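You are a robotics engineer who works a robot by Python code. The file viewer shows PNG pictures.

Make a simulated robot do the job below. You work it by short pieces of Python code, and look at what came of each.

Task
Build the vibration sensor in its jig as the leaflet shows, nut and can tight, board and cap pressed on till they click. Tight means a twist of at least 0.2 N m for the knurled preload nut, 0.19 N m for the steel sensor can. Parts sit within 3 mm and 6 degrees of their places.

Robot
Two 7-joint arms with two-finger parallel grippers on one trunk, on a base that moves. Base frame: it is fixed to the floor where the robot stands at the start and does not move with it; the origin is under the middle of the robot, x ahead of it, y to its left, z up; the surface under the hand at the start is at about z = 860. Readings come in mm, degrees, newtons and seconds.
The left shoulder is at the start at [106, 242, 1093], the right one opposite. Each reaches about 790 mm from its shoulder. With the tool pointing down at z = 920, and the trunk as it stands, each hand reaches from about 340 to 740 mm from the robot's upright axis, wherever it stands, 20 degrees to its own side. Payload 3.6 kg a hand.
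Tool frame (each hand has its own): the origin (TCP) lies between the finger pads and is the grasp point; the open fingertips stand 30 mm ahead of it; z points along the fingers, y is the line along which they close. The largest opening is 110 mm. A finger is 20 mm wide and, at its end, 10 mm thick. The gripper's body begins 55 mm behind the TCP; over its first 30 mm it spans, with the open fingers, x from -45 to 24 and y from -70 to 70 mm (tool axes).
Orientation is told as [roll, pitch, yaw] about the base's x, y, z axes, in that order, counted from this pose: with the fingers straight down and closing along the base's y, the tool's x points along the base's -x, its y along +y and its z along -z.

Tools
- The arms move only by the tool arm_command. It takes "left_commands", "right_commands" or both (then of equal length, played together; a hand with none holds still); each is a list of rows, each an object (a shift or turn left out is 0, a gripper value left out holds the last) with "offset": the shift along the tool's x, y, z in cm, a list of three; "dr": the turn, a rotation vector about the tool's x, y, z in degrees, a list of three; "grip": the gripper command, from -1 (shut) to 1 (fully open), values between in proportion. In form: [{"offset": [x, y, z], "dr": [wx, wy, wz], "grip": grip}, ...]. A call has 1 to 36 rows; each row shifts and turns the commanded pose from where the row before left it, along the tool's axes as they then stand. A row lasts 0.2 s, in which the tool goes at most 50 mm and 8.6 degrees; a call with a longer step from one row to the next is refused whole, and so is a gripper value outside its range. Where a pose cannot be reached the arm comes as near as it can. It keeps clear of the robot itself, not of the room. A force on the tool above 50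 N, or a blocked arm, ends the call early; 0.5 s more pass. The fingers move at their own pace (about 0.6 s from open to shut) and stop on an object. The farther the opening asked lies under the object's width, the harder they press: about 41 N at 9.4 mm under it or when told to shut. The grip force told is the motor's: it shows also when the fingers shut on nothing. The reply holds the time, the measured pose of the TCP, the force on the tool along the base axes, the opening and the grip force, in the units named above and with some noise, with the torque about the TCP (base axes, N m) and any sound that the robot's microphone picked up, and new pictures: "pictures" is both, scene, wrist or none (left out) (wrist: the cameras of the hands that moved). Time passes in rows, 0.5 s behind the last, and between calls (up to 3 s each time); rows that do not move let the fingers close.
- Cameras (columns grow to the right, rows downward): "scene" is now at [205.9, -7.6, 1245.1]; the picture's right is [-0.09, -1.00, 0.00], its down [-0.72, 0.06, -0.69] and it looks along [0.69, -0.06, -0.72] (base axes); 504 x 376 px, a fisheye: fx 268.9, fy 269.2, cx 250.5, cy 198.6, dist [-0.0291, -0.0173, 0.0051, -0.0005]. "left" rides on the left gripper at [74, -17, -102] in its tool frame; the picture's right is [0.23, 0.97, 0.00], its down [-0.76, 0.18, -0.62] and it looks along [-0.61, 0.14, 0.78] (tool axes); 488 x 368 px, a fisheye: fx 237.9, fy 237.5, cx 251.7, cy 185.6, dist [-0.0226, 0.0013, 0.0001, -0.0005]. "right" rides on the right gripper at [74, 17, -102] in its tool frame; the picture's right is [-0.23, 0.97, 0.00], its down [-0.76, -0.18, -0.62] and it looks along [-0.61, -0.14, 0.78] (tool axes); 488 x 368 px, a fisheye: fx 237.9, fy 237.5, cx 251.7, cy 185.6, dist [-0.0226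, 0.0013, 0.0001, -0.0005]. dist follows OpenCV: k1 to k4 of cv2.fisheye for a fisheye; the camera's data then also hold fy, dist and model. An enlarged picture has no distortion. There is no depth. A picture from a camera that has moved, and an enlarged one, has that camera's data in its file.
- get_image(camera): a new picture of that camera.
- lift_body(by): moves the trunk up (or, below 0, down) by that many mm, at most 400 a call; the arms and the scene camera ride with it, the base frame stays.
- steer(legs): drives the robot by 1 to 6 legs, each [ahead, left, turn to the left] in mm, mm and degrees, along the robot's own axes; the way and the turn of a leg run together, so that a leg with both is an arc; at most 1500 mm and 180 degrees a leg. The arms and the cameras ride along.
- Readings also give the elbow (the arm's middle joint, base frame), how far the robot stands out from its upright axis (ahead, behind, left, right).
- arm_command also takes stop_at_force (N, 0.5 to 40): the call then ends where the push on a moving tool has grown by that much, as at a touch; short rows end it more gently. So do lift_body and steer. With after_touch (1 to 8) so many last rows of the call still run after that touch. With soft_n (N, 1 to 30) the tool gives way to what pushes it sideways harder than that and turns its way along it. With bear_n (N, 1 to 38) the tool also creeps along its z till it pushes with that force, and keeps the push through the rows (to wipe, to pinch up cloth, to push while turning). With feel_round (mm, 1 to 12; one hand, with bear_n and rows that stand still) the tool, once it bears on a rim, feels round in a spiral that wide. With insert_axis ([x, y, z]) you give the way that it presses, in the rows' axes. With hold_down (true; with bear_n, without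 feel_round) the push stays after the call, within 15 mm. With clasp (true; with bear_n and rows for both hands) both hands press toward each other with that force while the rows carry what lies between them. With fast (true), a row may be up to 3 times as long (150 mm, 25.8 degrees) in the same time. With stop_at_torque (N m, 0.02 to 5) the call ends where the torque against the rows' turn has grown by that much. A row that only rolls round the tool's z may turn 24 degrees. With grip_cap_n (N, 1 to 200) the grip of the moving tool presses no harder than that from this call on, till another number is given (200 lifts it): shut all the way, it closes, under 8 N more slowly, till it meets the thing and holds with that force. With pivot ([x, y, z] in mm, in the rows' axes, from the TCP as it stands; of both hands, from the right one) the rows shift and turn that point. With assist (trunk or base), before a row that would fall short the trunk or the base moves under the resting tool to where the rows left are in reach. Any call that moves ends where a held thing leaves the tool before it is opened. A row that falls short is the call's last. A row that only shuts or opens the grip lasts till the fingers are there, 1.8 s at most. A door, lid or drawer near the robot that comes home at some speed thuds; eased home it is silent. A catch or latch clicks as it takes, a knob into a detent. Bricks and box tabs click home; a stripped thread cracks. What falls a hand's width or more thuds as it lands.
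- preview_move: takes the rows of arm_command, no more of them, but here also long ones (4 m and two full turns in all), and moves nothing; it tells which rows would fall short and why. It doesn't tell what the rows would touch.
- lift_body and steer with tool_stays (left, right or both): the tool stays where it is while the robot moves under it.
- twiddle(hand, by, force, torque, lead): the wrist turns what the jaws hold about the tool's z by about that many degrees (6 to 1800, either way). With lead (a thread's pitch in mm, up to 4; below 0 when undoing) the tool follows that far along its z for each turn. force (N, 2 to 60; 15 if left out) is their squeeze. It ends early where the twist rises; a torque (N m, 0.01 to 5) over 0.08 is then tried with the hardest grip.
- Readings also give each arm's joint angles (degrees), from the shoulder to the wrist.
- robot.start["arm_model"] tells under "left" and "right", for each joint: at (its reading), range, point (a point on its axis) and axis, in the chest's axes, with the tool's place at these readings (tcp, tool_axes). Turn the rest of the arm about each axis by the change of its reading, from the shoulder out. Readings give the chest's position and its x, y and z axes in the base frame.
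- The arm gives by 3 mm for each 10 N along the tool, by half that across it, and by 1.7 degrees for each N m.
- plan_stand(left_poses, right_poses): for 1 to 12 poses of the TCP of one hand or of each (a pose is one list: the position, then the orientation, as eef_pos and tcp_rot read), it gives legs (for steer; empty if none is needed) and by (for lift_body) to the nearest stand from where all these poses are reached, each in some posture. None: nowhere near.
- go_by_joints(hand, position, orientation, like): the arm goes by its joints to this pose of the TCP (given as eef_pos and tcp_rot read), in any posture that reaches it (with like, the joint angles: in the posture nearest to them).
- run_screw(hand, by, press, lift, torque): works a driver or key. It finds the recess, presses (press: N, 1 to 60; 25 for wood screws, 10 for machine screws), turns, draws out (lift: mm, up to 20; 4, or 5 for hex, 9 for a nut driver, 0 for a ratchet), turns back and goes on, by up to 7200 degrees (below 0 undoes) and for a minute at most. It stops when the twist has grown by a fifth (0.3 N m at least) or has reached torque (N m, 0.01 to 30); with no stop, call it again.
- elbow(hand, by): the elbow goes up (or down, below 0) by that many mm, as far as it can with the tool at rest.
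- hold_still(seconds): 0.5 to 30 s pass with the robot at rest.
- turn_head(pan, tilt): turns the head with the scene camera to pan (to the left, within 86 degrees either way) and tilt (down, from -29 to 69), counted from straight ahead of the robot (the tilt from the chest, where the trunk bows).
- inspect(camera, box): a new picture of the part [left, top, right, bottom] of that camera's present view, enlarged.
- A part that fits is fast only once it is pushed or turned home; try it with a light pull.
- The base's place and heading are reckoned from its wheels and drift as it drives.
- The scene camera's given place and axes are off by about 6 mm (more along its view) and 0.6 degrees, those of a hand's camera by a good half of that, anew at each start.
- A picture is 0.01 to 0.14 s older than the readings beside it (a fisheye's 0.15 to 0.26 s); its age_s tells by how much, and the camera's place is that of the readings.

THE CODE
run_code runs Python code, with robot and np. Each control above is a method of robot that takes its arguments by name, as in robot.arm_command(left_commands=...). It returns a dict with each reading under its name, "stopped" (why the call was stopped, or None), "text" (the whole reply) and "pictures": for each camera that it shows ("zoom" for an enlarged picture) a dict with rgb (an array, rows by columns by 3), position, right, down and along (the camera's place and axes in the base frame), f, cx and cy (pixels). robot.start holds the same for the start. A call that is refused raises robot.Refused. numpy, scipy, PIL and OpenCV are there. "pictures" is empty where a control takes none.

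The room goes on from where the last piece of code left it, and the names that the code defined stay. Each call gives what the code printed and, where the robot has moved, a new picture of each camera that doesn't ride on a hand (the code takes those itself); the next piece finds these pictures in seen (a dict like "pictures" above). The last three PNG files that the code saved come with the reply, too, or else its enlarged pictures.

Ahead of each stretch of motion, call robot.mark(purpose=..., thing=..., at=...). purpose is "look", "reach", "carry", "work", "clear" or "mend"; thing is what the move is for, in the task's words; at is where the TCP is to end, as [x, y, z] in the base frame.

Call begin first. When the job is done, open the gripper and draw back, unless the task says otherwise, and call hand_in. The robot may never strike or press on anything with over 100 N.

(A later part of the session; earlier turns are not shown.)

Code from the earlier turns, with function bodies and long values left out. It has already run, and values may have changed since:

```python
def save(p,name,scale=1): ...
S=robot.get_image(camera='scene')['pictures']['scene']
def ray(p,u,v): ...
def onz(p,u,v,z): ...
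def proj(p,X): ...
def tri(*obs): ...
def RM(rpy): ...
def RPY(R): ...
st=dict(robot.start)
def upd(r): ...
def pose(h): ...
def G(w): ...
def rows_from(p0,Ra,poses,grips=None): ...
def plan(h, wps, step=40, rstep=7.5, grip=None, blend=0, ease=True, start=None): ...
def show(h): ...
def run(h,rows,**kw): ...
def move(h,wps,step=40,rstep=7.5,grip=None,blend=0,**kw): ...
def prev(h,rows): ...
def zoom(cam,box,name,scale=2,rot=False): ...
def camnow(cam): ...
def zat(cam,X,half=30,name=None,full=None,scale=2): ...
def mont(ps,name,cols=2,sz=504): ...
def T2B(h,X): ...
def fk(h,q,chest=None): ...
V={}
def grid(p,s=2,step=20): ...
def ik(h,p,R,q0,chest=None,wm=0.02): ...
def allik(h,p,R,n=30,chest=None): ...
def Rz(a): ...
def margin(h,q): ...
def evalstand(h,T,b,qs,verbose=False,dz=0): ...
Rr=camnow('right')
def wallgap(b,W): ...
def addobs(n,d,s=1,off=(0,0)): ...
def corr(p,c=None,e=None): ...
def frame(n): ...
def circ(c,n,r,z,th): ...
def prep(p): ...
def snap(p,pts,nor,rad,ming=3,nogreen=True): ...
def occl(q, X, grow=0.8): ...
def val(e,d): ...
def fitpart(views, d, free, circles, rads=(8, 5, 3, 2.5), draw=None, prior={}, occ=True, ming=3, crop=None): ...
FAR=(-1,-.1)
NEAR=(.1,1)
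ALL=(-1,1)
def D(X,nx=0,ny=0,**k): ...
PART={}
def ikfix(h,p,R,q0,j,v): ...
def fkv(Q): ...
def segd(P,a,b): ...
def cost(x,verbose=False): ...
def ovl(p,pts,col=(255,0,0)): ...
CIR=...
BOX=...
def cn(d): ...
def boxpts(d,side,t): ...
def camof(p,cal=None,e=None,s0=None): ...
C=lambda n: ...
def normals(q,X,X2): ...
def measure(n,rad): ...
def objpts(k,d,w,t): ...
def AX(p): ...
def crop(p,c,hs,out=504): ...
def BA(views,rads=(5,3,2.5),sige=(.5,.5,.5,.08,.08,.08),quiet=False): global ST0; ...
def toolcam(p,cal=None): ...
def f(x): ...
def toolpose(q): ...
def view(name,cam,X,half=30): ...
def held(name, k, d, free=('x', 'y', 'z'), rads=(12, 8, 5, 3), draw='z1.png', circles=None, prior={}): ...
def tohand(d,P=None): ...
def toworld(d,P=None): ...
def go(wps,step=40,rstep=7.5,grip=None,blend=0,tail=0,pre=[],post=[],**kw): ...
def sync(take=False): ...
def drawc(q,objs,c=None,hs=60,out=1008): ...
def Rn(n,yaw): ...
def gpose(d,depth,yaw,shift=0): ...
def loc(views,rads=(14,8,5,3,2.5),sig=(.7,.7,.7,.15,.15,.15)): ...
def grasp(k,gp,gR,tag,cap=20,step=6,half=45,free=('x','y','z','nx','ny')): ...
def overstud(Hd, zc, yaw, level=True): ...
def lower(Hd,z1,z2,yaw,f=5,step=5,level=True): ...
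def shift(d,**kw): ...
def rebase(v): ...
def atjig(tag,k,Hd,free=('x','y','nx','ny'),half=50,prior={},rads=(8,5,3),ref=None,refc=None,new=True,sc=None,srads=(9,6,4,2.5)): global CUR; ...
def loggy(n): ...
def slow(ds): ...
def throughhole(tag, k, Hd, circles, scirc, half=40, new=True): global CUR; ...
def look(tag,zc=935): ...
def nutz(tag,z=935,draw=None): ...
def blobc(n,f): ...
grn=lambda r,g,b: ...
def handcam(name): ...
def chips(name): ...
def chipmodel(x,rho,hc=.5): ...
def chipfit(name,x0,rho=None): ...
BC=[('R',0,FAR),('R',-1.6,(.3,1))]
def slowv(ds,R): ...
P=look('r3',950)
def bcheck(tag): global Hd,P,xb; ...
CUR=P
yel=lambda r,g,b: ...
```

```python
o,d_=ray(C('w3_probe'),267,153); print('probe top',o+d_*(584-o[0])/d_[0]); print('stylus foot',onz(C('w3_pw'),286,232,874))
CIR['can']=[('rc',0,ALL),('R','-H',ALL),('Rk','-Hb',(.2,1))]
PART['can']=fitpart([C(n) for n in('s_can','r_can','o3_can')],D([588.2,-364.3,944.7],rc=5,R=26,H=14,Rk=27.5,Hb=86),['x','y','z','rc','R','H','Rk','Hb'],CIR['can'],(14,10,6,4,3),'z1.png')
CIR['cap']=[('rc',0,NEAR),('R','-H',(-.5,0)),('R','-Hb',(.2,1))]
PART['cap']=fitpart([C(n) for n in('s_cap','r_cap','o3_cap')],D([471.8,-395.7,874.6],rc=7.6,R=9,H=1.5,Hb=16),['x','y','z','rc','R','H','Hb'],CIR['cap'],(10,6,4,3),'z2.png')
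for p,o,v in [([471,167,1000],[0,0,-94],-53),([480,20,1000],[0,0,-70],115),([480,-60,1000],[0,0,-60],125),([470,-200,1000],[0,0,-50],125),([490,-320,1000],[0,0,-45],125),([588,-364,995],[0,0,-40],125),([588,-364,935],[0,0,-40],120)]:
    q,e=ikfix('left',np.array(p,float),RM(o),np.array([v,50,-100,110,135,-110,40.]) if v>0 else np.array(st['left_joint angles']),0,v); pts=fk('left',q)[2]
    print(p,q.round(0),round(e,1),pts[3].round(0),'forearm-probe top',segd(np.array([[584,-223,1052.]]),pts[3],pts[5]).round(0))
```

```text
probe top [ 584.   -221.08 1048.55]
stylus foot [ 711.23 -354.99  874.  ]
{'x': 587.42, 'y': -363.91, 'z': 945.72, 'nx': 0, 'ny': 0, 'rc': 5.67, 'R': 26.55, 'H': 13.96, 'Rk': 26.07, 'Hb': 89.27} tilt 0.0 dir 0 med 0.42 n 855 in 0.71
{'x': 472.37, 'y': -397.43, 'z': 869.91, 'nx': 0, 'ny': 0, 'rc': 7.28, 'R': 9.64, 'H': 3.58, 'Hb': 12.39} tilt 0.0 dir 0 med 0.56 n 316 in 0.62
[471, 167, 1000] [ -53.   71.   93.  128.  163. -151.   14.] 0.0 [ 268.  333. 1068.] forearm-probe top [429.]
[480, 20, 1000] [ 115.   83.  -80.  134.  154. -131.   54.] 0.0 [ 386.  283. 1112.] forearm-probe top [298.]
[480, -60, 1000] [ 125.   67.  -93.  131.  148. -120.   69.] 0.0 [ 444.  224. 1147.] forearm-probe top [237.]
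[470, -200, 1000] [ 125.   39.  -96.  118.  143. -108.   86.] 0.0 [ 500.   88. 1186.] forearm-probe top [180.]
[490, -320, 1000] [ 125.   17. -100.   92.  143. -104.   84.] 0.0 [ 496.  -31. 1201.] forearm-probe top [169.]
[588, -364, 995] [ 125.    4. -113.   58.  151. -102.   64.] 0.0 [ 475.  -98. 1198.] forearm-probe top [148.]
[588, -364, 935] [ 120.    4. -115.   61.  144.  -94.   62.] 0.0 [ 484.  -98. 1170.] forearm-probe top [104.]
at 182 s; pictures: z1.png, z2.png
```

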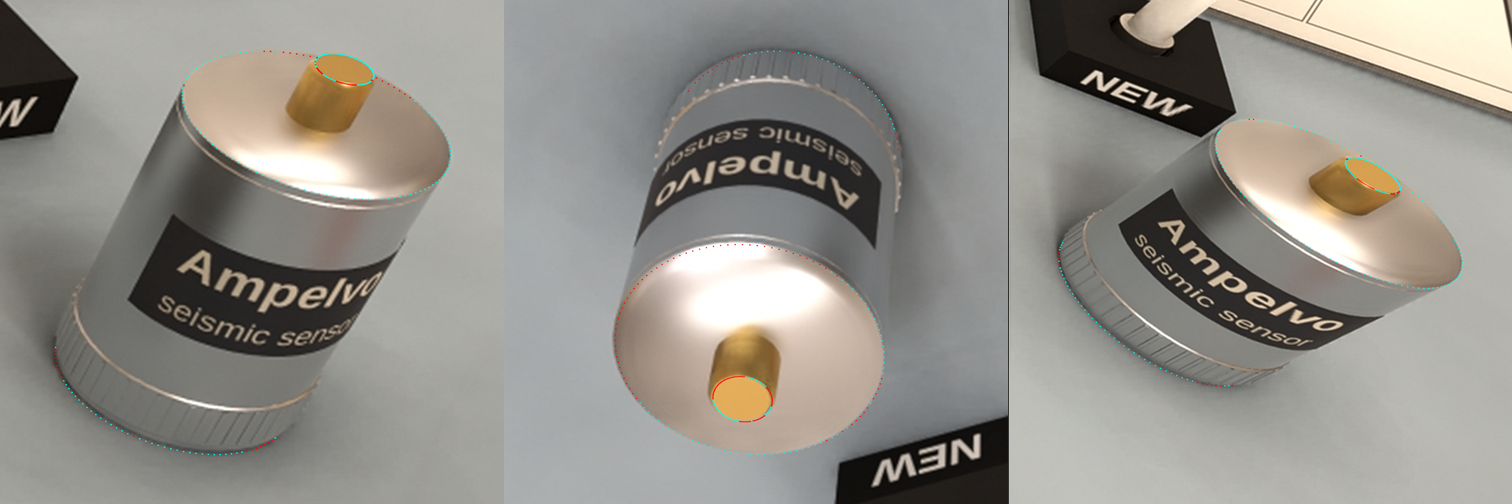

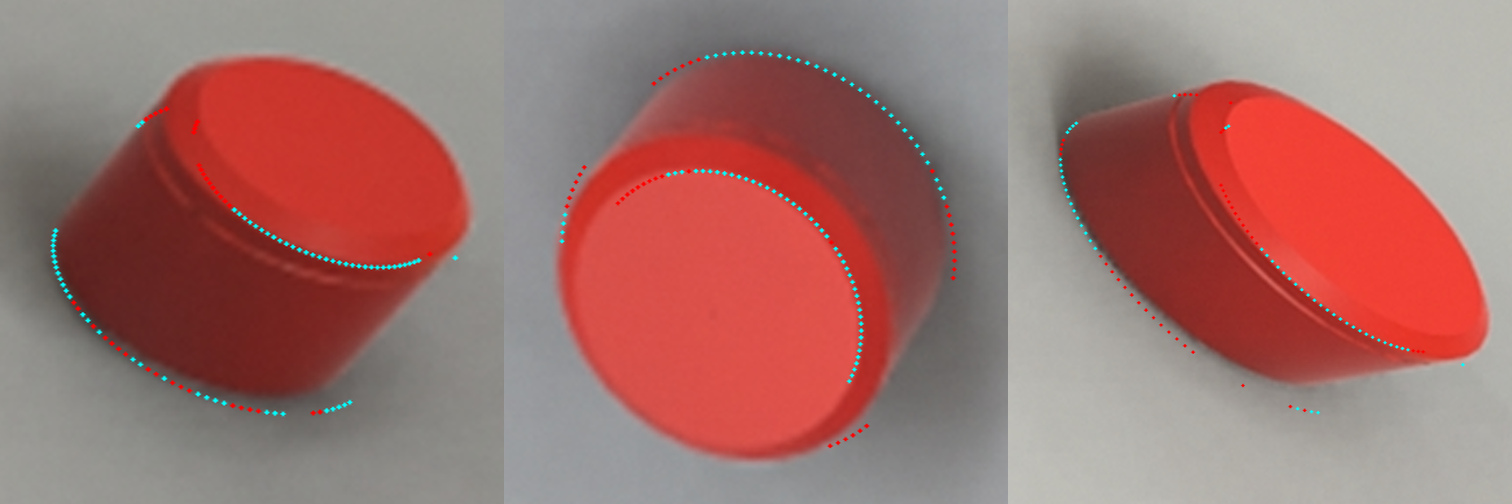

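```python
robot.mark(purpose='clear',thing='board',at=[472,160,1005])
run('left',[{'grip':G(76)}])
CUR=[np.array([472.1,166.7,963.]),RM([-2.5,0,-94.15])]
go([([472.1,166.7,985],None),([473,150,1008],[0,0,-90])],step=20,blend=10)
view('x3_s','scene',[471.6,166,920],22); view('x3_l','left',[471,167,935],45); view('x3_sj','scene',[471,166,895],36); loc(['x3_s','x3_sj'],(8,5,3,2.5)); mont([V['x3_s'],V['x3_l']],'z1.png')
BREF=fitpart([C('x3_s')],dict(PART['board'],x=471.3,y=167.15,z=942.6),['x','y','nx','ny'],[('R',0,FAR),('R',-2,(.2,1))],(5,3,2.5))
q0=np.array(st['left_joint angles']); q1,e=ikfix('left',np.array([480,-60,1000.]),RM([0,0,-60]),np.array([125,67,-93,131,148,-120,69.]),0,125)
Pp,Rr_,pts=fkv(q0+(q1-q0)*np.linspace(0,1,9)[:,None])
for i in range(9): print(Pp[i].round(0),RPY(Rr_[i]).round(0),pts[3][i].round(0))
prev('left',plan('left',[([470,-200,1005],[0,0,-50]),([490,-330,1000],[0,0,-42]),([588,-364,995],[0,0,-40])],blend=40,start=tuple(CUR)))
```

```text
left t 183.8 pos [472.3, 165.7, 964.5] rot [-2.8, 0.0, -94.0] F [0.6, 0.2, 0.2] M [0.0, 0.0, -0.02] w 76.6 ff 0.2 stopped None
   > left joints allow a turn about the tool's z of: [190.0, -170.0]
left t 185.1 pos [472.7, 149.8, 1009.4] rot [-0.1, 0.0, -90.1] F [0.2, -1.2, 0.8] M [0.0, 0.0, 0.02] w 76.6 ff 0.1 stopped None
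   > left joints allow a turn about the tool's z of: [190.0, -150.0]
   q [-58.4, 74.4, 98.8, 129.1, 164.5, -149.0, 20.4] elbow [282.5, 330.2, 1081.2]
   by camera [ 472.02  149.56 1009.55] [ -0.24  -0.02 -90.03] aim [ 473.  150. 1008.] [  0.   0. -90.]
loc ('scene', 185.1) [-0.03  0.   -0.1  -0.01 -0.01  0.01] med 0.22 in 0.97 n 146
{'x': 471.42, 'y': 167.32, 'z': 942.6, 'nx': 0.008, 'ny': 0.006, 'R': 18.0, 'h': -0.51} tilt 0.6 dir 41 med 0.23 n 90 in 0.98
[ 472.  150. 1010.] [ -0.  -0. -90.] [ 280.  331. 1081.]
[473. 123. 988.] [ -3.  -7. -84.] [ 291.  325. 1048.]
[476.  84. 973.] [ -7. -12. -80.] [ 314.  312. 1022.]
[478.  40. 968.] [-11. -15. -77.] [ 346.  293. 1007.]
[478.  -4. 971.] [-13. -15. -76.] [ 381.  272. 1008.]
[474. -39. 978.] [-13. -13. -75.] [ 414.  252. 1026.]
[472. -62. 986.] [-11.  -9. -73.] [ 438.  235. 1058.]
[473. -69. 993.] [ -6.  -4. -69.] [ 449.  225. 1101.]
[ 480.  -60. 1000.] [  0.   0. -60.] [ 445.  224. 1147.]
left hand would fall short: row 11, 12, 13, 14, 15, 16 (row 11: joint 2 at its end (1 is at the shoulder); short by 30.0 mm and 2.0 degrees; another posture of the arm reaches the last pose; with assist the robot looks for a place from which the rows are in reach)
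at 185 s; pictures: scene, z1.png
```

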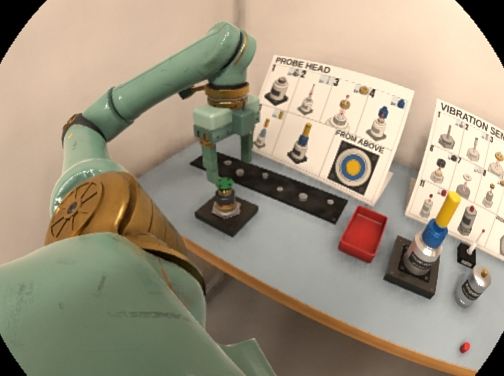

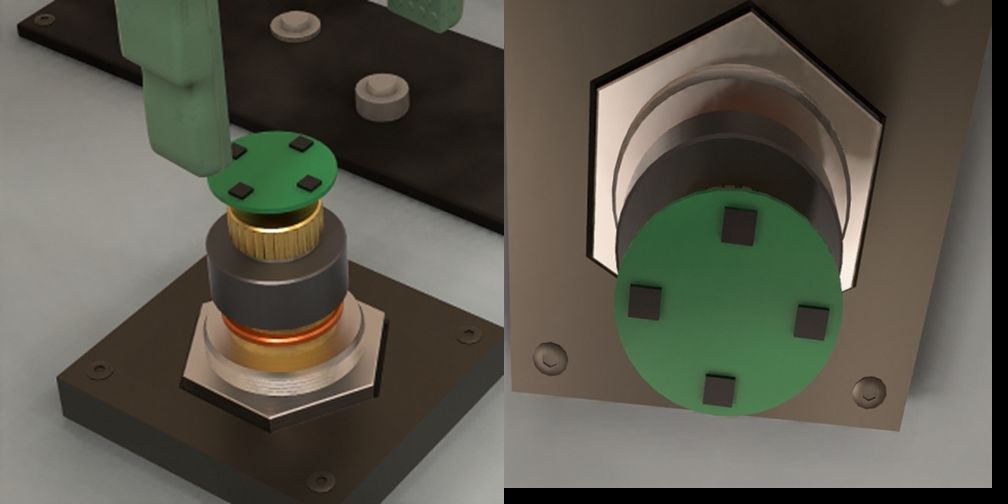

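```python
robot.mark(purpose='reach',thing='steel sensor can',at=[588,-364,925])
r=upd(robot.go_by_joints(hand='left',position=[480,-60,1000],orientation=[0,0,-60],like=[float(x) for x in q1])); show('left'); print(st['left_joint angles'],st['left_elbow']); sync(True)
assert st['left_elbow'][2]>1120 and st['left_joint angles'][0]>90
go([([470,-200,1003],[0,0,-52]),([490,-330,1003],[0,0,-45]),([530,-355,1000],[0,0,-42])],step=40,blend=45)
pts=fk('left',np.array(st['left_joint angles']))[2]; print(segd(np.array([[584,-221,1049.]]),pts[3],pts[5]))
save(camnow('left'),'l.png',2)
```

```text
left t 190.5 pos [480.3, -60.5, 999.9] rot [0.1, -0.1, -59.9] F [-0.7, 0.5, 1.0] M [-0.01, 0.01, 0.03] w 76.6 ff 0.1 stopped None
[124.3, 67.3, -92.0, 131.4, 148.1, -120.2, 69.6] [444.8, 227.4, 1146.8]
   by camera [481.   -60.41 998.55] [  0.2   -0.15 -59.88] aim [ 473.  150. 1008.] [  0.   0. -90.]
left t 192.7 pos [528.3, -355.3, 1003.8] rot [-0.1, 0.7, -42.3] F [-0.4, -0.3, -0.1] M [-0.03, -0.02, -0.01] w 76.6 ff 0.1 stopped None
   > left joints allow a turn about the tool's z of: [290.0, -110.0]
   q [120.2, 10.1, -96.1, 75.5, 143.3, -111.5, 82.2] elbow [492.1, -70.0, 1179.7]
   by camera [ 529.59 -355.13 1001.36] [ -0.04   0.64 -42.33] aim [ 530. -355. 1000.] [  0.   0. -42.]
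[155.71]
at 193 s; pictures: scene, l.png
```

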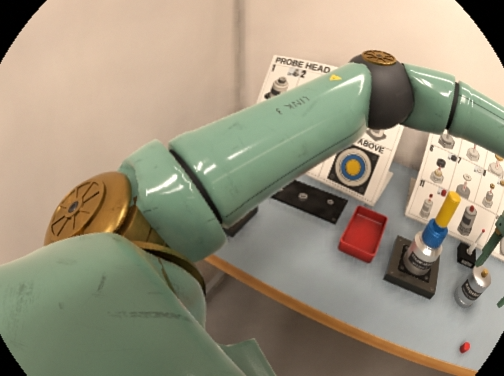

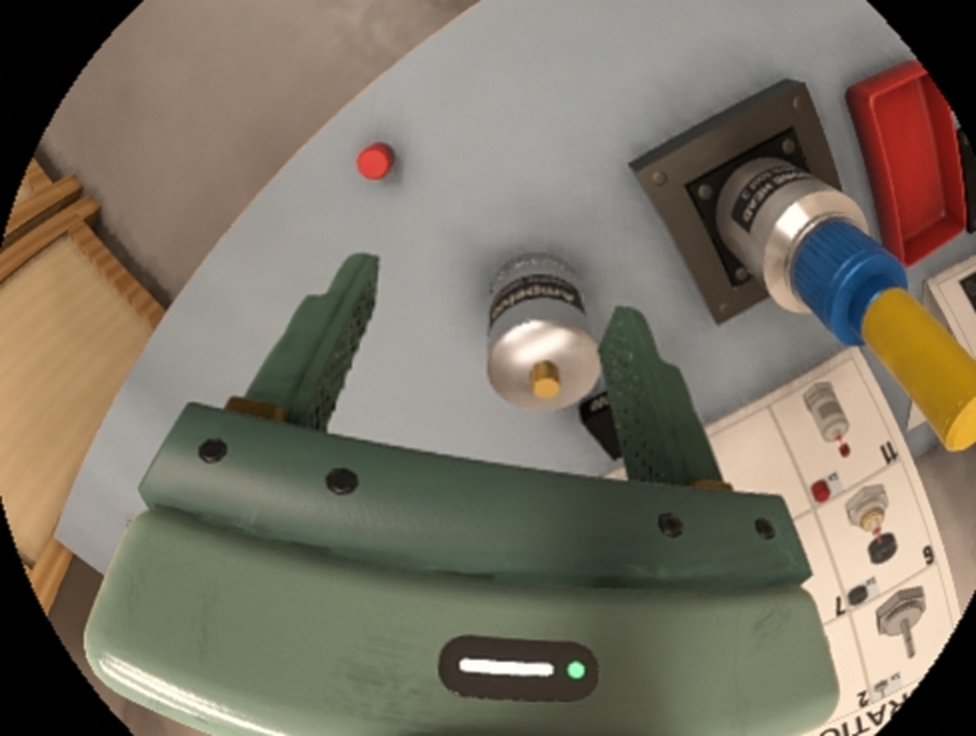

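```python
view('y3_can','left',[588,-364,915],46); view('y3_cap','left',[472,-396,868],20)
go([([587.8,-364.2,988],[0,0,-42]),([587.8,-364.2,972],None)],step=25,blend=10,post=slow([3,2]),tail=1); CUR[0][2]-=5
pts=fk('left',np.array(st['left_joint angles']))[2]; print(segd(np.array([[584,-221,1049.]]),pts[3],pts[5]))
view('z3_can','left',[588,-364,920],78); view('z3_top','left',[588,-364,940],30); view('z3_s','scene',[586,-363,915],20)
mont([V['y3_can'],V['z3_can'],V['z3_top'],V['y3_cap']],'z1.png')
```

```text
left t 194.3 pos [585.9, -363.1, 967.6] rot [-0.1, 0.5, -42.3] F [-0.4, -0.1, 0.5] M [-0.01, 0.02, -0.02] w 76.6 ff 0.0 stopped None
   > left joints allow a turn about the tool's z of: [270.0, -120.0]
   q [113.8, 6.6, -95.4, 60.2, 137.5, -111.7, 70.9] elbow [493.9, -91.9, 1145.7]
   by camera [ 588.74 -363.42  967.99] [ -0.1    0.45 -42.39] aim [ 587.8 -364.2  972. ] [  0.   0. -42.]
[112.52]
at 194 s; pictures: scene, z1.png
```

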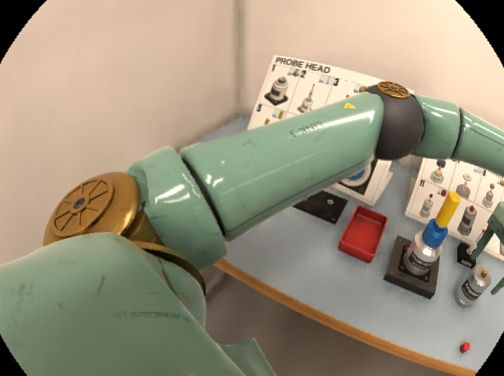

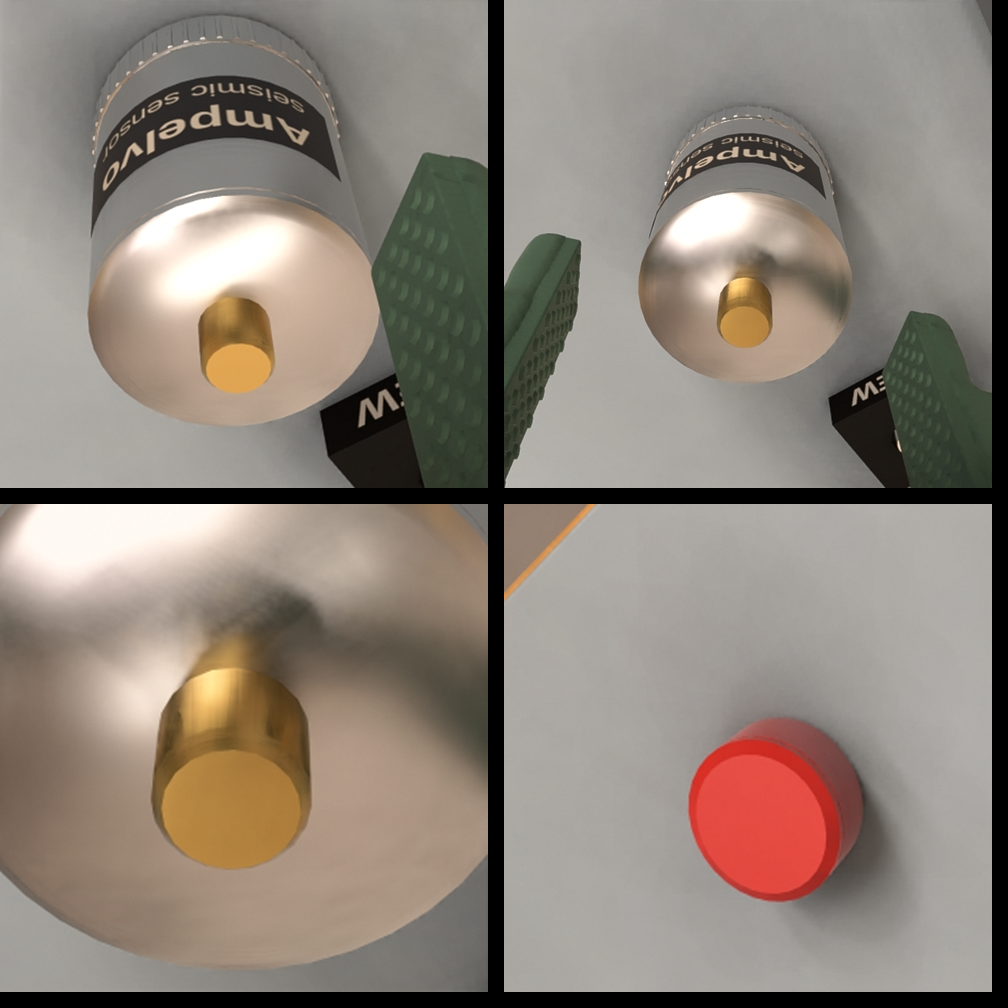

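```python
CC=[('rc',0,ALL),('R','-H',ALL)]; CIR['can']=CC
d0=dict(PART['can'],x=588.2,y=-364.3,z=944.7,rc=5.1,H=13.5)
for n,uv in (('s_can',(303,110)),('r_can',(231,385)),('o3_can',(326,160)),('y3_can',(239,368)),('z3_can',(240,327)),('z3_top',(233,306))):
    X=onz(C(n),*uv,944.7); print(n,end=' ')
    d=fitpart([C(n)],dict(d0,x=X[0],y=X[1]),['x','y','rc','R','H'],CC,(4,3,2.5),'z1.png' if n=='z3_can' else None)
    if n=='z3_can': dz=d
print(cn(tohand(dz,toolpose(C('z3_can')))))
```

```text
s_can {'x': 588.77, 'y': -365.06, 'z': 944.7, 'nx': 0, 'ny': 0, 'rc': 5.69, 'R': 26.64, 'H': 13.96, 'Rk': 26.07, 'Hb': 89.27} tilt 0.0 dir 0 med 0.23 n 228 in 0.86
r_can {'x': 587.88, 'y': -364.51, 'z': 944.7, 'nx': 0, 'ny': 0, 'rc': 5.65, 'R': 26.8, 'H': 14.07, 'Rk': 26.07, 'Hb': 89.27} tilt 0.0 dir 0 med 0.23 n 240 in 1.00
o3_can {'x': 589.02, 'y': -364.65, 'z': 944.7, 'nx': 0, 'ny': 0, 'rc': 5.62, 'R': 26.68, 'H': 14.07, 'Rk': 26.07, 'Hb': 89.27} tilt 0.0 dir 0 med 0.22 n 236 in 0.93
y3_can {'x': 591.09, 'y': -364.34, 'z': 944.7, 'nx': 0, 'ny': 0, 'rc': 5.65, 'R': 26.83, 'H': 14.04, 'Rk': 26.07, 'Hb': 89.27} tilt 0.0 dir 0 med 0.21 n 225 in 1.00
z3_can {'x': 589.08, 'y': -362.92, 'z': 944.7, 'nx': 0, 'ny': 0, 'rc': 5.68, 'R': 26.74, 'H': 14.22, 'Rk': 26.07, 'Hb': 89.27} tilt 0.0 dir 0 med 0.24 n 235 in 0.91
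z3_top {'x': 589.13, 'y': -362.92, 'z': 944.7, 'nx': 0, 'ny': 0, 'rc': 5.65, 'R': 26.75, 'H': 14.17, 'Rk': 26.07, 'Hb': 89.27} tilt 0.0 dir 0 med 0.22 n 160 in 0.97
(array([  0.1 ,   0.64, -23.29]), array([-0.01, -0.  ,  1.  ]))
at 194 s; pictures: z1.png
```

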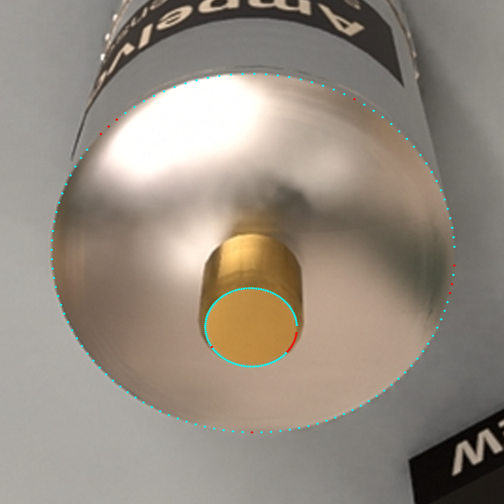

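```python
PART['can']=dict(dz,rc=5.66,R=26.76,H=14.1); P=toolpose(C('z3_can')); CUR=[P[0],P[1]]
gp,gR,n=gpose(PART['can'],39.5,-42)
Hd=grasp('can',gp,gR,'a4_m',cap=30,half=92,step=8)
pts=fk('left',np.array(st['left_joint angles']))[2]; print(segd(np.array([[584,-221,1049.]]),pts[3],pts[5]))
```

```text
left t 196.2 pos [586.6, -364.0, 934.6] rot [-0.3, 0.0, -41.8] F [0.4, 0.0, 1.3] M [-0.01, 0.02, 0.0] w 76.6 ff 0.0 stopped None
   > left joints allow a turn about the tool's z of: [270.0, -120.0]
   q [110.3, 7.3, -95.8, 61.9, 132.5, -107.4, 70.1] elbow [498.8, -91.6, 1127.4]
   by camera [ 586.88 -362.79  933.51] [ -0.13   0.03 -41.74] aim [ 589.08 -362.92  935.2 ] [  0.   0. -42.]
left t 197.8 pos [587.4, -363.5, 936.1] rot [0.1, -0.2, -42.0] F [0.3, -1.9, 0.4] M [-0.05, -0.05, 0.0] w 52.6 ff 25.2 stopped None
   > left joints allow a turn about the tool's z of: [270.0, -120.0]
   by camera [ 587.57 -363.59  933.8 ] [  0.1   -0.22 -41.9 ] aim [ 589.08 -362.92  935.2 ] [  0.   0. -42.]
{'x': -0.81, 'y': 0.27, 'z': 11.66, 'nx': 0.009, 'ny': 0.002, 'rc': 5.66, 'R': 26.76, 'H': 14.1, 'Rk': 26.07, 'Hb': 89.27} tilt 0.5 dir 16 med 0.19 n 203 in 0.94
[88.85]
at 198 s; pictures: scene, z1.png
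```

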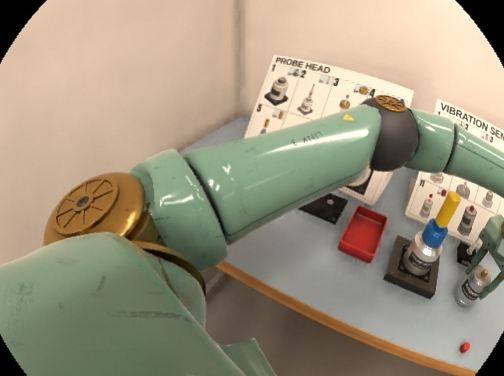

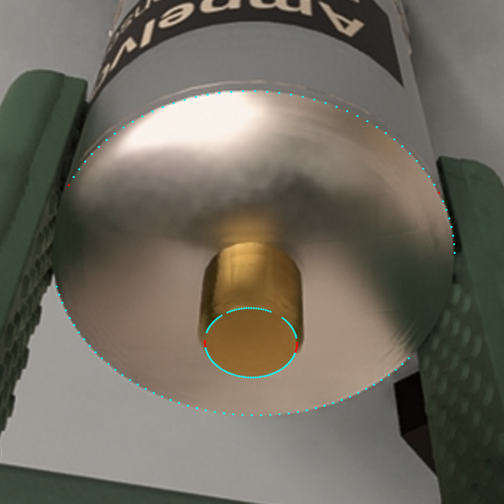

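```python
Hd.update(x=-.6,y=.15,z=11.3,nx=.003,ny=0)
CUR[0]=np.array([588.5,-363.3,934.]); CUR[1]=RM([.1,-.15,-41.9])
hp,hR=overstud(Hd,943.6+86.3+9,15,False); print(hp)
robot.mark(purpose='carry',thing='steel sensor can',at=list(map(float,hp-[0,0,70])))
go([(CUR[0]+[0,0,35],None),([480,-325,1005],[0,0,-38]),([455,-190,1025],[0,0,-25]),(hp+[0,-70,18],[0,0,12]),(hp+[0,0,12],hR)],step=42,rstep=8.3,blend=45,post=slow([5,4,2,1]),tail=1); CUR[0]=hp.copy()
aim=CUR[0].copy()
def cancheck(tag):
    global Hd,P
    X=cn(toworld(Hd))[0]
    view(tag+'_held','left',X-[0,0,14],92); view(tag+'_jig','left',[471,167,880],75+max(0,(1000-CUR[0][2])*.5)); view(tag+'_s','scene',X-[0,0,50],34); view(tag+'_sj','scene',[471,166,895],36)
    loc([tag+'_s',tag+'_sj'],(8,5,3,2.5)); held(tag+'_held','can',Hd,('x','y','nx','ny'),(6,4,3),draw=None)
    P=loc([tag+'_jig']); W=toworld(Hd,P); c,n=cn(W); B=cn(PART['base'])[0]; print('hand cam: top',c-B,'bottom',c-86.3*n-B,n*57.3)
    d=fitpart([C(tag+'_s')],W,['x','y'],CC,(8,5,3)); print('scene: top',cn(d)[0]-B)
    mont([ovl(C(tag+'_jig'),np.concatenate([boxpts(BOX['jig'],s_,np.linspace(-1,1,8)) for s_ in range(4)])),drawc(C(tag+'_s'),[(W,CC+[(28,-86),(28,-74.5)])],X-[0,0,50],252,504),V[tag+'_sj']],'z1.png',3)
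cancheck('b4')
```

```text
[ 471.92  167.16 1027.6 ]
NOT RUN: left hand would fall short: row 14, 15, 16, 17 (row 14: joint 1, 5 at its end (1 is at the shoulder); short by 35.0 mm and 4.0 degrees; another posture of the arm reaches the last pose; with assist the robot looks for a place from which the rows are in reach)
Traceback (most recent call last):
  File "code95", line 6, in <module>
    go([(CUR[0]+[0,0,35],None),([480,-325,1005],[0,0,-38]),([455,-190,1025],[0,0,-25]),(hp+[0,-70,18],[0,0,12]),(hp+[0,0,12],hR)],step=42,rstep=8.3,blend=45,post=slow([5,4,2,1]),tail=1); CUR[0]=hp.copy()
    ~~^^^^^^^^^^^^^^^^^^^^^^^^^^^^^^^^^^^^^^^^^^^^^^^^^^^^^^^^^^^^^^^^^^^^^^^^^^^^^^^^^^^^^^^^^^^^^^^^^^^^^^^^^^^^^^^^^^^^^^^^^^^^^^^^^^^^^^^^^^^^^^^^^^^^^^^^^^^^^^^^^^^^^^^^^^^^^^^^^^^
  File "code33", line 6, in go
    if 'every row is in reach' not in r['text']: print('NOT RUN:',r['text']); raise RuntimeError('short')
                                                                              ^^^^^^^^^^^^^^^^^^^^^^^^^^^
RuntimeError: short
at 198 s; pictures: scene
```

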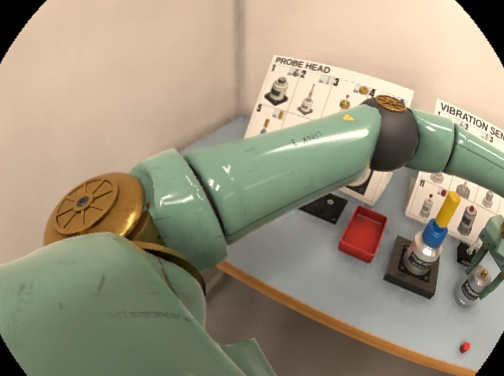

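```python
cands={}
for zl,xm,ym in [(990,460,60),(975,460,70),(965,450,85),(955,445,95),(965,430,85)]:
    wp=[(CUR[0]+[0,0,30],None),([475,-325,zl+5],[0,0,-38]),([450,-190,zl],[0,0,-25]),([xm,ym,zl],[0,0,8]),([xm+3,ym+22,1040],[0,0,14]),(hp+[0,0,12],hR)]
    rows=plan('left',wp,40,8.3,None,30,start=tuple(CUR)); print(zl,xm,ym,len(rows),end=' '); prev('left',rows); cands[(zl,xm,ym)]=wp
```

```text
990 460 60 19 every row is in reach
975 460 70 19 every row is in reach
965 450 85 19 every row is in reach
955 445 95 19 every row is in reach
965 430 85 19 left hand would fall short: row 13 (row 13: joint 4 at its end (1 is at the shoulder); short by 40.0 mm and 5.0 degrees; another posture of the arm reaches the last pose; with assist the robot looks for a place from which the rows are in reach)
at 198 s; pictures: scene
```

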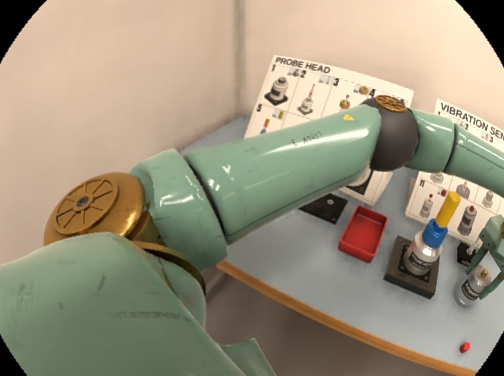

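```python
go([(CUR[0]+[0,0,30],None),([475,-325,985],[0,0,-38]),([450,-190,980],[0,0,-25]),([460,55,980],[0,0,8]),([464,90,1042],[0,0,14]),(hp+[0,0,12],hR)],step=40,rstep=8.3,blend=30,post=slow([5,4,2,1]),tail=1); CUR[0]=hp.copy()
aim=CUR[0].copy()
def cancheck(tag):
    global Hd,P
    X=cn(toworld(Hd))[0]
    view(tag+'_held','left',X-[0,0,14],92); view(tag+'_jig','left',[471,167,880],75+max(0,(1000-CUR[0][2])*.5)); view(tag+'_s','scene',X-[0,0,50],34); view(tag+'_sj','scene',[471,166,895],36)
    loc([tag+'_s',tag+'_sj'],(8,5,3,2.5)); held(tag+'_held','can',Hd,('x','y','nx','ny'),(6,4,3),draw=None)
    P=loc([tag+'_jig']); W=toworld(Hd,P); c,n=cn(W); B=cn(PART['base'])[0]; print('hand cam: top',c-B,'bottom',c-86.3*n-B,n*57.3)
    d=fitpart([C(tag+'_s')],W,['x','y'],CC,(8,5,3)); print('scene: top',cn(d)[0]-B)
    mont([ovl(C(tag+'_jig'),np.concatenate([boxpts(BOX['jig'],s_,np.linspace(-1,1,8)) for s_ in range(4)])),drawc(C(tag+'_s'),[(W,CC+[(28,-86),(28,-74.5)])],X-[0,0,50],252,504),V[tag+'_sj']],'z1.png',3)
cancheck('b4')
```

```text
left t 204.1 pos [468.4, 165.9, 1028.7] rot [-0.2, -0.1, 15.2] F [0.1, -1.3, -1.2] M [0.0, 0.05, -0.04] w 52.6 ff 24.6 stopped None
   > left joints allow a turn about the tool's z of: [290.0, -110.0]
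   q [82.4, 114.0, -49.0, 127.0, 154.7, -126.4, 101.5] elbow [239.7, 331.1, 1152.5]
   by camera [ 469.23  165.52 1026.41] [-0.15 -0.2  15.23] aim [ 471.92  167.16 1039.6 ] [ 0.  0. 15.]
loc ('scene', 204.1) [ 0.04  0.08 -0.05 -0.    0.01  0.  ] med 0.03 in 0.96 n 122
{'x': -0.6, 'y': 0.26, 'z': 11.3, 'nx': -0.002, 'ny': 0.002, 'rc': 5.66, 'R': 26.76, 'H': 14.1, 'Rk': 26.07, 'Hb': 89.27} tilt 0.1 dir 129 med 0.26 n 206 in 0.92
loc ('left', 204.1) [-0.23  0.35 -0.22  0.08  0.06 -0.03] med 0.21 in 0.87 n 70
   tool [ 468.91  165.98 1026.16] [-0.06 -0.16 15.2 ]
hand cam: top [-3.04 -1.18 96.81] bottom [-3.04 -1.27 10.51] [-0.    0.06 57.3 ]
{'x': 468.61, 'y': 167.55, 'z': np.float64(1037.46), 'nx': np.float64(-0.0), 'ny': np.float64(0.001), 'rc': 5.66, 'R': 26.76, 'H': 14.1, 'Rk': 26.07, 'Hb': 89.27} tilt 0.1 dir 94 med 0.33 n 180 in 0.79
scene: top [-2.69  0.4  96.81]
at 204 s; pictures: scene, z1.png
```

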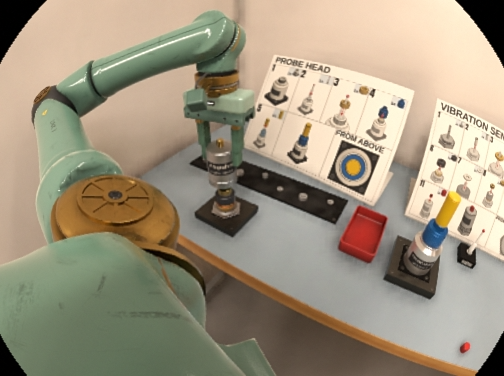

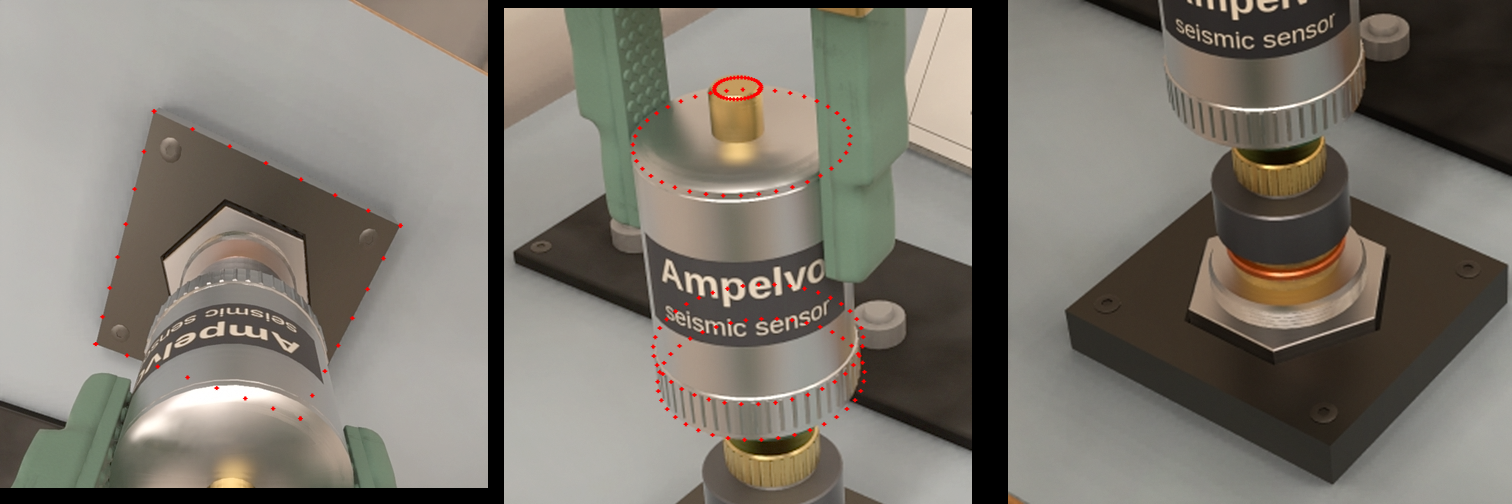

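```python
CUR=P
r=go([(CUR[0]+[2.6,.7,-5],None),(CUR[0]+[2.6,.7,-59.5],None)],step=5,stop_at_force=3)
cancheck('c4')
```

```text
left t 207.2 pos [470.6, 166.2, 968.3] rot [-0.2, 0.0, 15.2] F [0.4, 0.7, -2.1] M [0.02, 0.0, -0.01] w 52.6 ff 24.5 stopped None
   > left joints allow a turn about the tool's z of: [300.0, -120.0]
   q [88.7, 114.3, -65.9, 130.6, 139.3, -114.6, 94.6] elbow [233.3, 334.2, 1134.0]
   by camera [470.76 165.47 967.47] [-0.18 -0.18 15.14] aim [471.51 166.68 966.66] [-0.06 -0.16 15.2 ]
loc ('scene', 207.2) [ 0.02 -0.03 -0.04 -0.   -0.01  0.01] med 0.22 in 0.93 n 152
{'x': -0.58, 'y': 0.27, 'z': 11.3, 'nx': -0.001, 'ny': 0.003, 'rc': 5.66, 'R': 26.76, 'H': 14.1, 'Rk': 26.07, 'Hb': 89.27} tilt 0.2 dir 113 med 0.26 n 205 in 0.87
loc ('left', 207.2) [-0.07  0.56  1.29  0.15 -0.04  0.01] med 0.34 in 1.00 n 42
   tool [470.76 166.31 968.9 ] [-0.04 -0.26 15.15]
hand cam: top [-1.21 -0.85 39.56] bottom [ -1.07  -0.88 -46.74] [-0.1   0.02 57.3 ]
{'x': 470.66, 'y': 166.82, 'z': np.float64(980.2), 'nx': np.float64(-0.002), 'ny': np.float64(0.0), 'rc': 5.66, 'R': 26.76, 'H': 14.1, 'Rk': 26.07, 'Hb': 89.27} tilt 0.1 dir 171 med 0.39 n 180 in 0.82
scene: top [-0.64 -0.33 39.56]
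at 207 s; pictures: scene, z1.png
```

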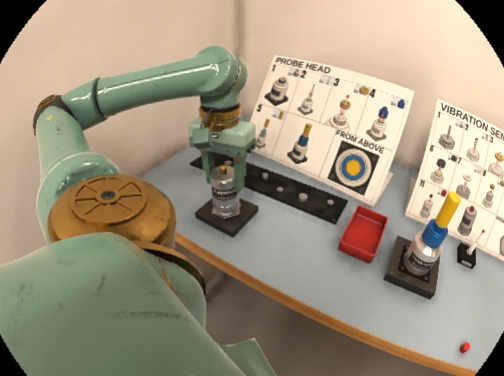

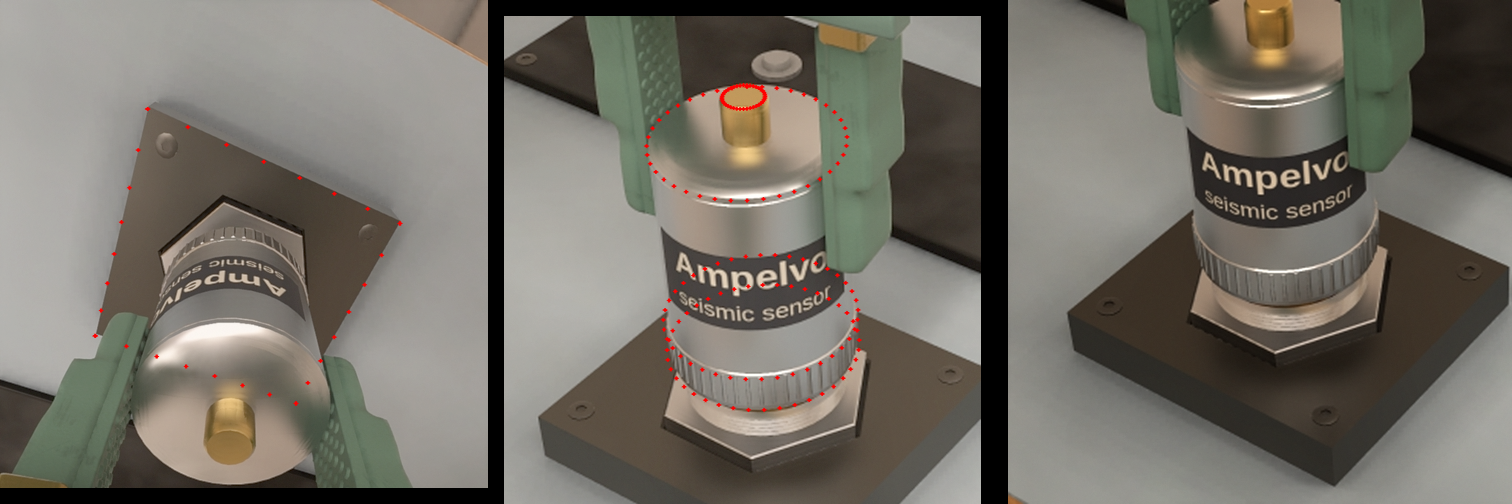

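```python
CUR=P
r=go([(CUR[0]+[.8,.55,-2.5],None),(CUR[0]+[.8,.55,-15.5],None)],step=2.4,stop_at_force=4)
cancheck('d4')
```

```text
left t 208.9 pos [471.0, 168.3, 959.9] rot [-0.1, -0.1, 15.1] F [-0.2, -1.6, -4.7] M [0.0, 0.03, -0.05] w 52.6 ff 24.6 stopped stopped in row 6 (left hand): the force on the tool changed by as much as was asked; the commanded pose now lies on the row's line, as far along as the tool got
   > left joints allow a turn about the tool's z of: [300.0, -120.0]
   > stopped in row 6 (left hand): the force on the tool changed by as much as was asked; the commanded pose now lies on the row's line, as far along as the tool got
   q [88.7, 114.4, -67.8, 130.5, 137.1, -112.7, 93.1] elbow [235.1, 335.5, 1132.5]
   by camera [472.43 168.16 959.92] [-0.05 -0.19 15.12] aim [471.56 166.86 953.4 ] [-0.04 -0.26 15.15]
loc ('scene', 208.9) [ 0.2   0.22 -0.06 -0.01  0.01  0.  ] med 0.23 in 0.95 n 131
{'x': -0.74, 'y': 0.24, 'z': 11.3, 'nx': 0.001, 'ny': 0.003, 'rc': 5.66, 'R': 26.76, 'H': 14.1, 'Rk': 26.07, 'Hb': 89.27} tilt 0.2 dir 75 med 0.25 n 203 in 0.91
loc ('left', 208.9) [ 0.02 -0.17 -0.79 -0.06  0.03  0.02] med 0.24 in 1.00 n 48
   tool [472.38 167.91 959.06] [-0.1  -0.14 15.14]
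hand cam: top [ 0.43  0.76 29.71] bottom [  0.43   0.6  -56.59] [ 0.   0.1 57.3]
{'x': 471.97, 'y': 168.57, 'z': np.float64(970.36), 'nx': np.float64(0.0), 'ny': np.float64(0.002), 'rc': 5.66, 'R': 26.76, 'H': 14.1, 'Rk': 26.07, 'Hb': 89.27} tilt 0.1 dir 88 med 0.39 n 182 in 0.77
scene: top [ 0.67  1.42 29.71]
at 209 s; pictures: scene, z1.png
```

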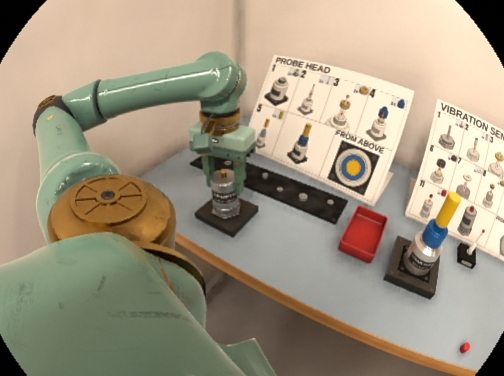

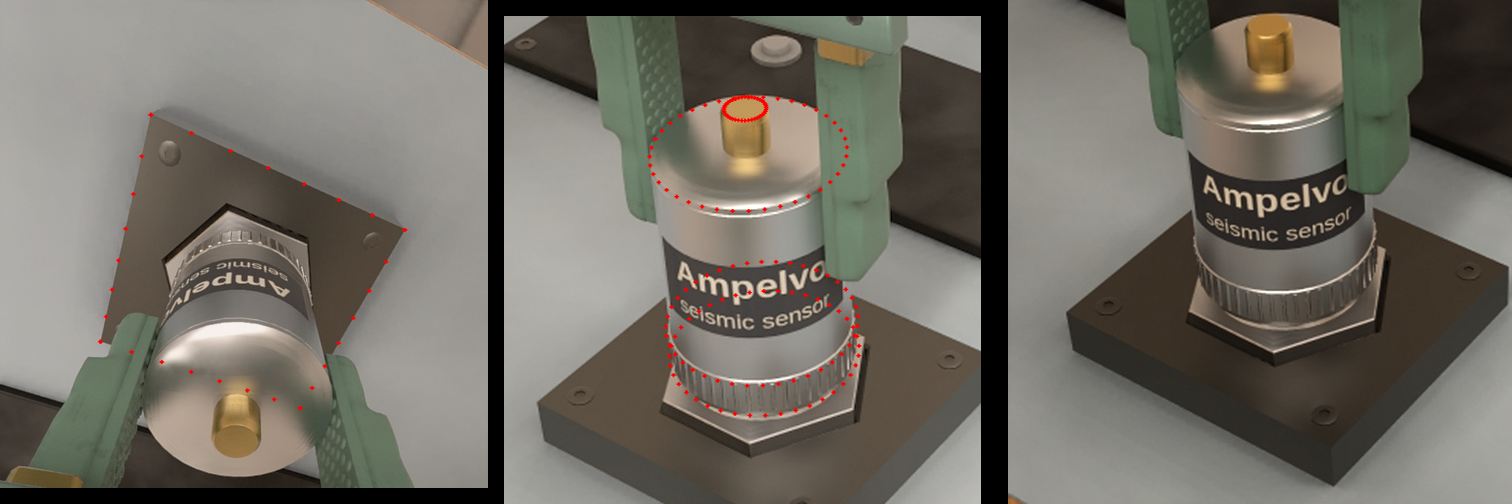

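```python
robot.mark(purpose='work',thing='steel sensor can',at=[471.8,167.5,954.5])
rows=[{'dr':[0,0,a]} for a in [10]+[23]*11+[10]]
print(robot.preview_move(left_commands=rows)['text'])
r=run('left',rows,bear_n=3,stop_at_torque=.2,pivot=[.6,.2,0])
sync(True); print(st['left_joint angles'])
def canz(tag,new=True):
    if new: view(tag+'_s','scene',[471,167,925],34); view(tag+'_sj','scene',[471,166,895],36); loc([tag+'_s',tag+'_sj'],(8,5,3,2.5))
    ds=[fitpart([C(tag+'_s'),C(tag+'_sj')],dict(PART['can'],x=471.4,y=167.3,z=z),['z','x'],CC,(8,5,3,2.5),'z1.png') for z in (CUR[0][2]+11,)]
    mont([V[tag+'_s'],V[tag+'_sj']],'z2.png'); return ds[0]
canz('d4',False); canz('e4')
```

```text
every row is in reach
left t 212.0 pos [470.4, 169.6, 959.0] rot [-0.1, 0.1, 102.1] F [-2.3, 0.6, 1.3] M [0.05, -0.02, 0.03] w 52.7 ff 24.6 stopped None
   > left joints allow a turn about the tool's z of: [30.0, -360.0]
   by camera [471.59 169.01 958.67] [  0.02   0.1  102.05] aim [472.43 168.16 959.92] [-0.05 -0.19 15.12]
[120.6, 112.2, -90.4, 130.6, 144.8, -133.7, -165.7]
{'x': 470.89, 'y': 167.3, 'z': 971.51, 'nx': 0, 'ny': 0, 'rc': 5.66, 'R': 26.76, 'H': 14.1, 'Rk': 26.07, 'Hb': 89.27} tilt 0.0 dir 0 med 0.39 n 369 in 0.81
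loc ('scene', 212.0) [-0.1  -0.08 -0.1  -0.   -0.02  0.01] med 0.23 in 0.96 n 137
{'x': 471.31, 'y': 167.3, 'z': 970.13, 'nx': 0, 'ny': 0, 'rc': 5.66, 'R': 26.76, 'H': 14.1, 'Rk': 26.07, 'Hb': 89.27} tilt 0.0 dir 0 med 0.26 n 334 in 0.85
at 212 s; pictures: scene, z1.png, z2.png
```

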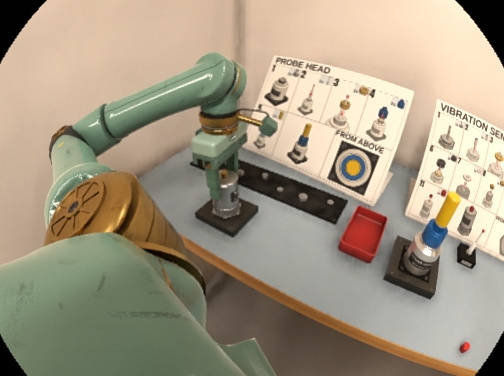

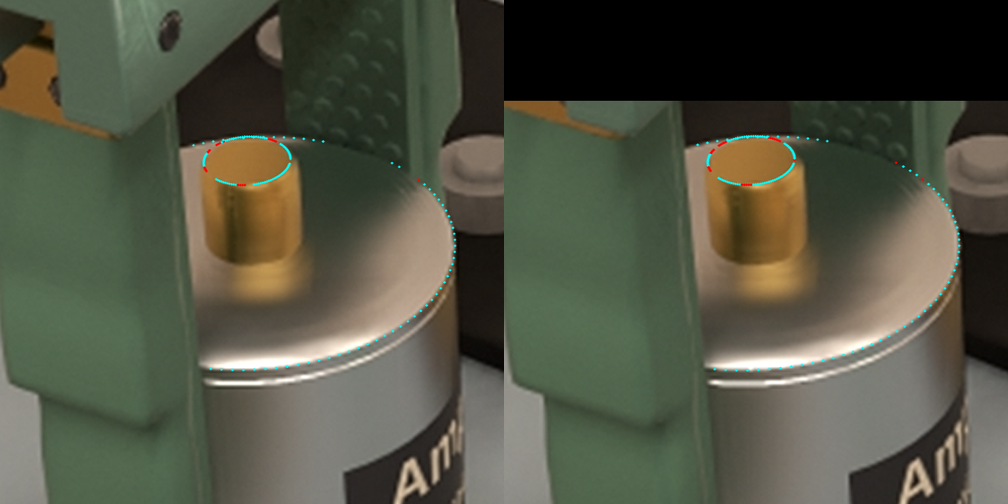

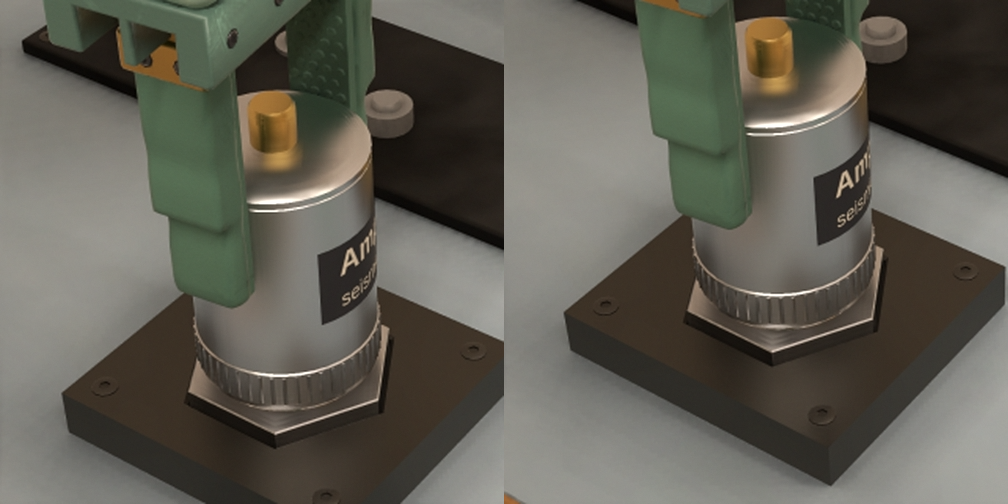

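```python
robot.mark(purpose='work',thing='steel sensor can',at=[471.8,167.5,954.5])
r=upd(robot.twiddle(hand='left',by=1400,force=20,torque=0.3,lead=1.5)); show('left'); print(st['left_joint angles']); sync(True)
dc=canz('f4')
```

```text
left t 255.3 pos [470.9, 167.2, 957.4] rot [-0.2, -0.5, -101.5] F [-0.2, 0.3, 0.9] M [0.01, -0.02, 0.0] w 66.2 ff 0.0 stopped the twist at the wrist rose to the torque asked for
   > fingers rolled: 799.0
   > strokes: 7
   > stopped: the twist at the wrist rose to the torque asked for
[66.1, 120.2, -54.7, 130.8, 134.0, -95.2, -34.5]
   by camera [470.41 167.58 956.77] [  -0.08   -0.47 -101.59] aim [471.59 169.01 958.67] [  0.02   0.1  102.05]
loc ('scene', 255.3) [-0.    0.03 -0.1  -0.01  0.   -0.  ] med 0.25 in 0.99 n 143
{'x': 471.33, 'y': 167.3, 'z': 966.24, 'nx': 0, 'ny': 0, 'rc': 5.66, 'R': 26.76, 'H': 14.1, 'Rk': 26.07, 'Hb': 89.27} tilt 0.0 dir 0 med 0.48 n 420 in 0.75
at 255 s; pictures: scene, z1.png, z2.png
```

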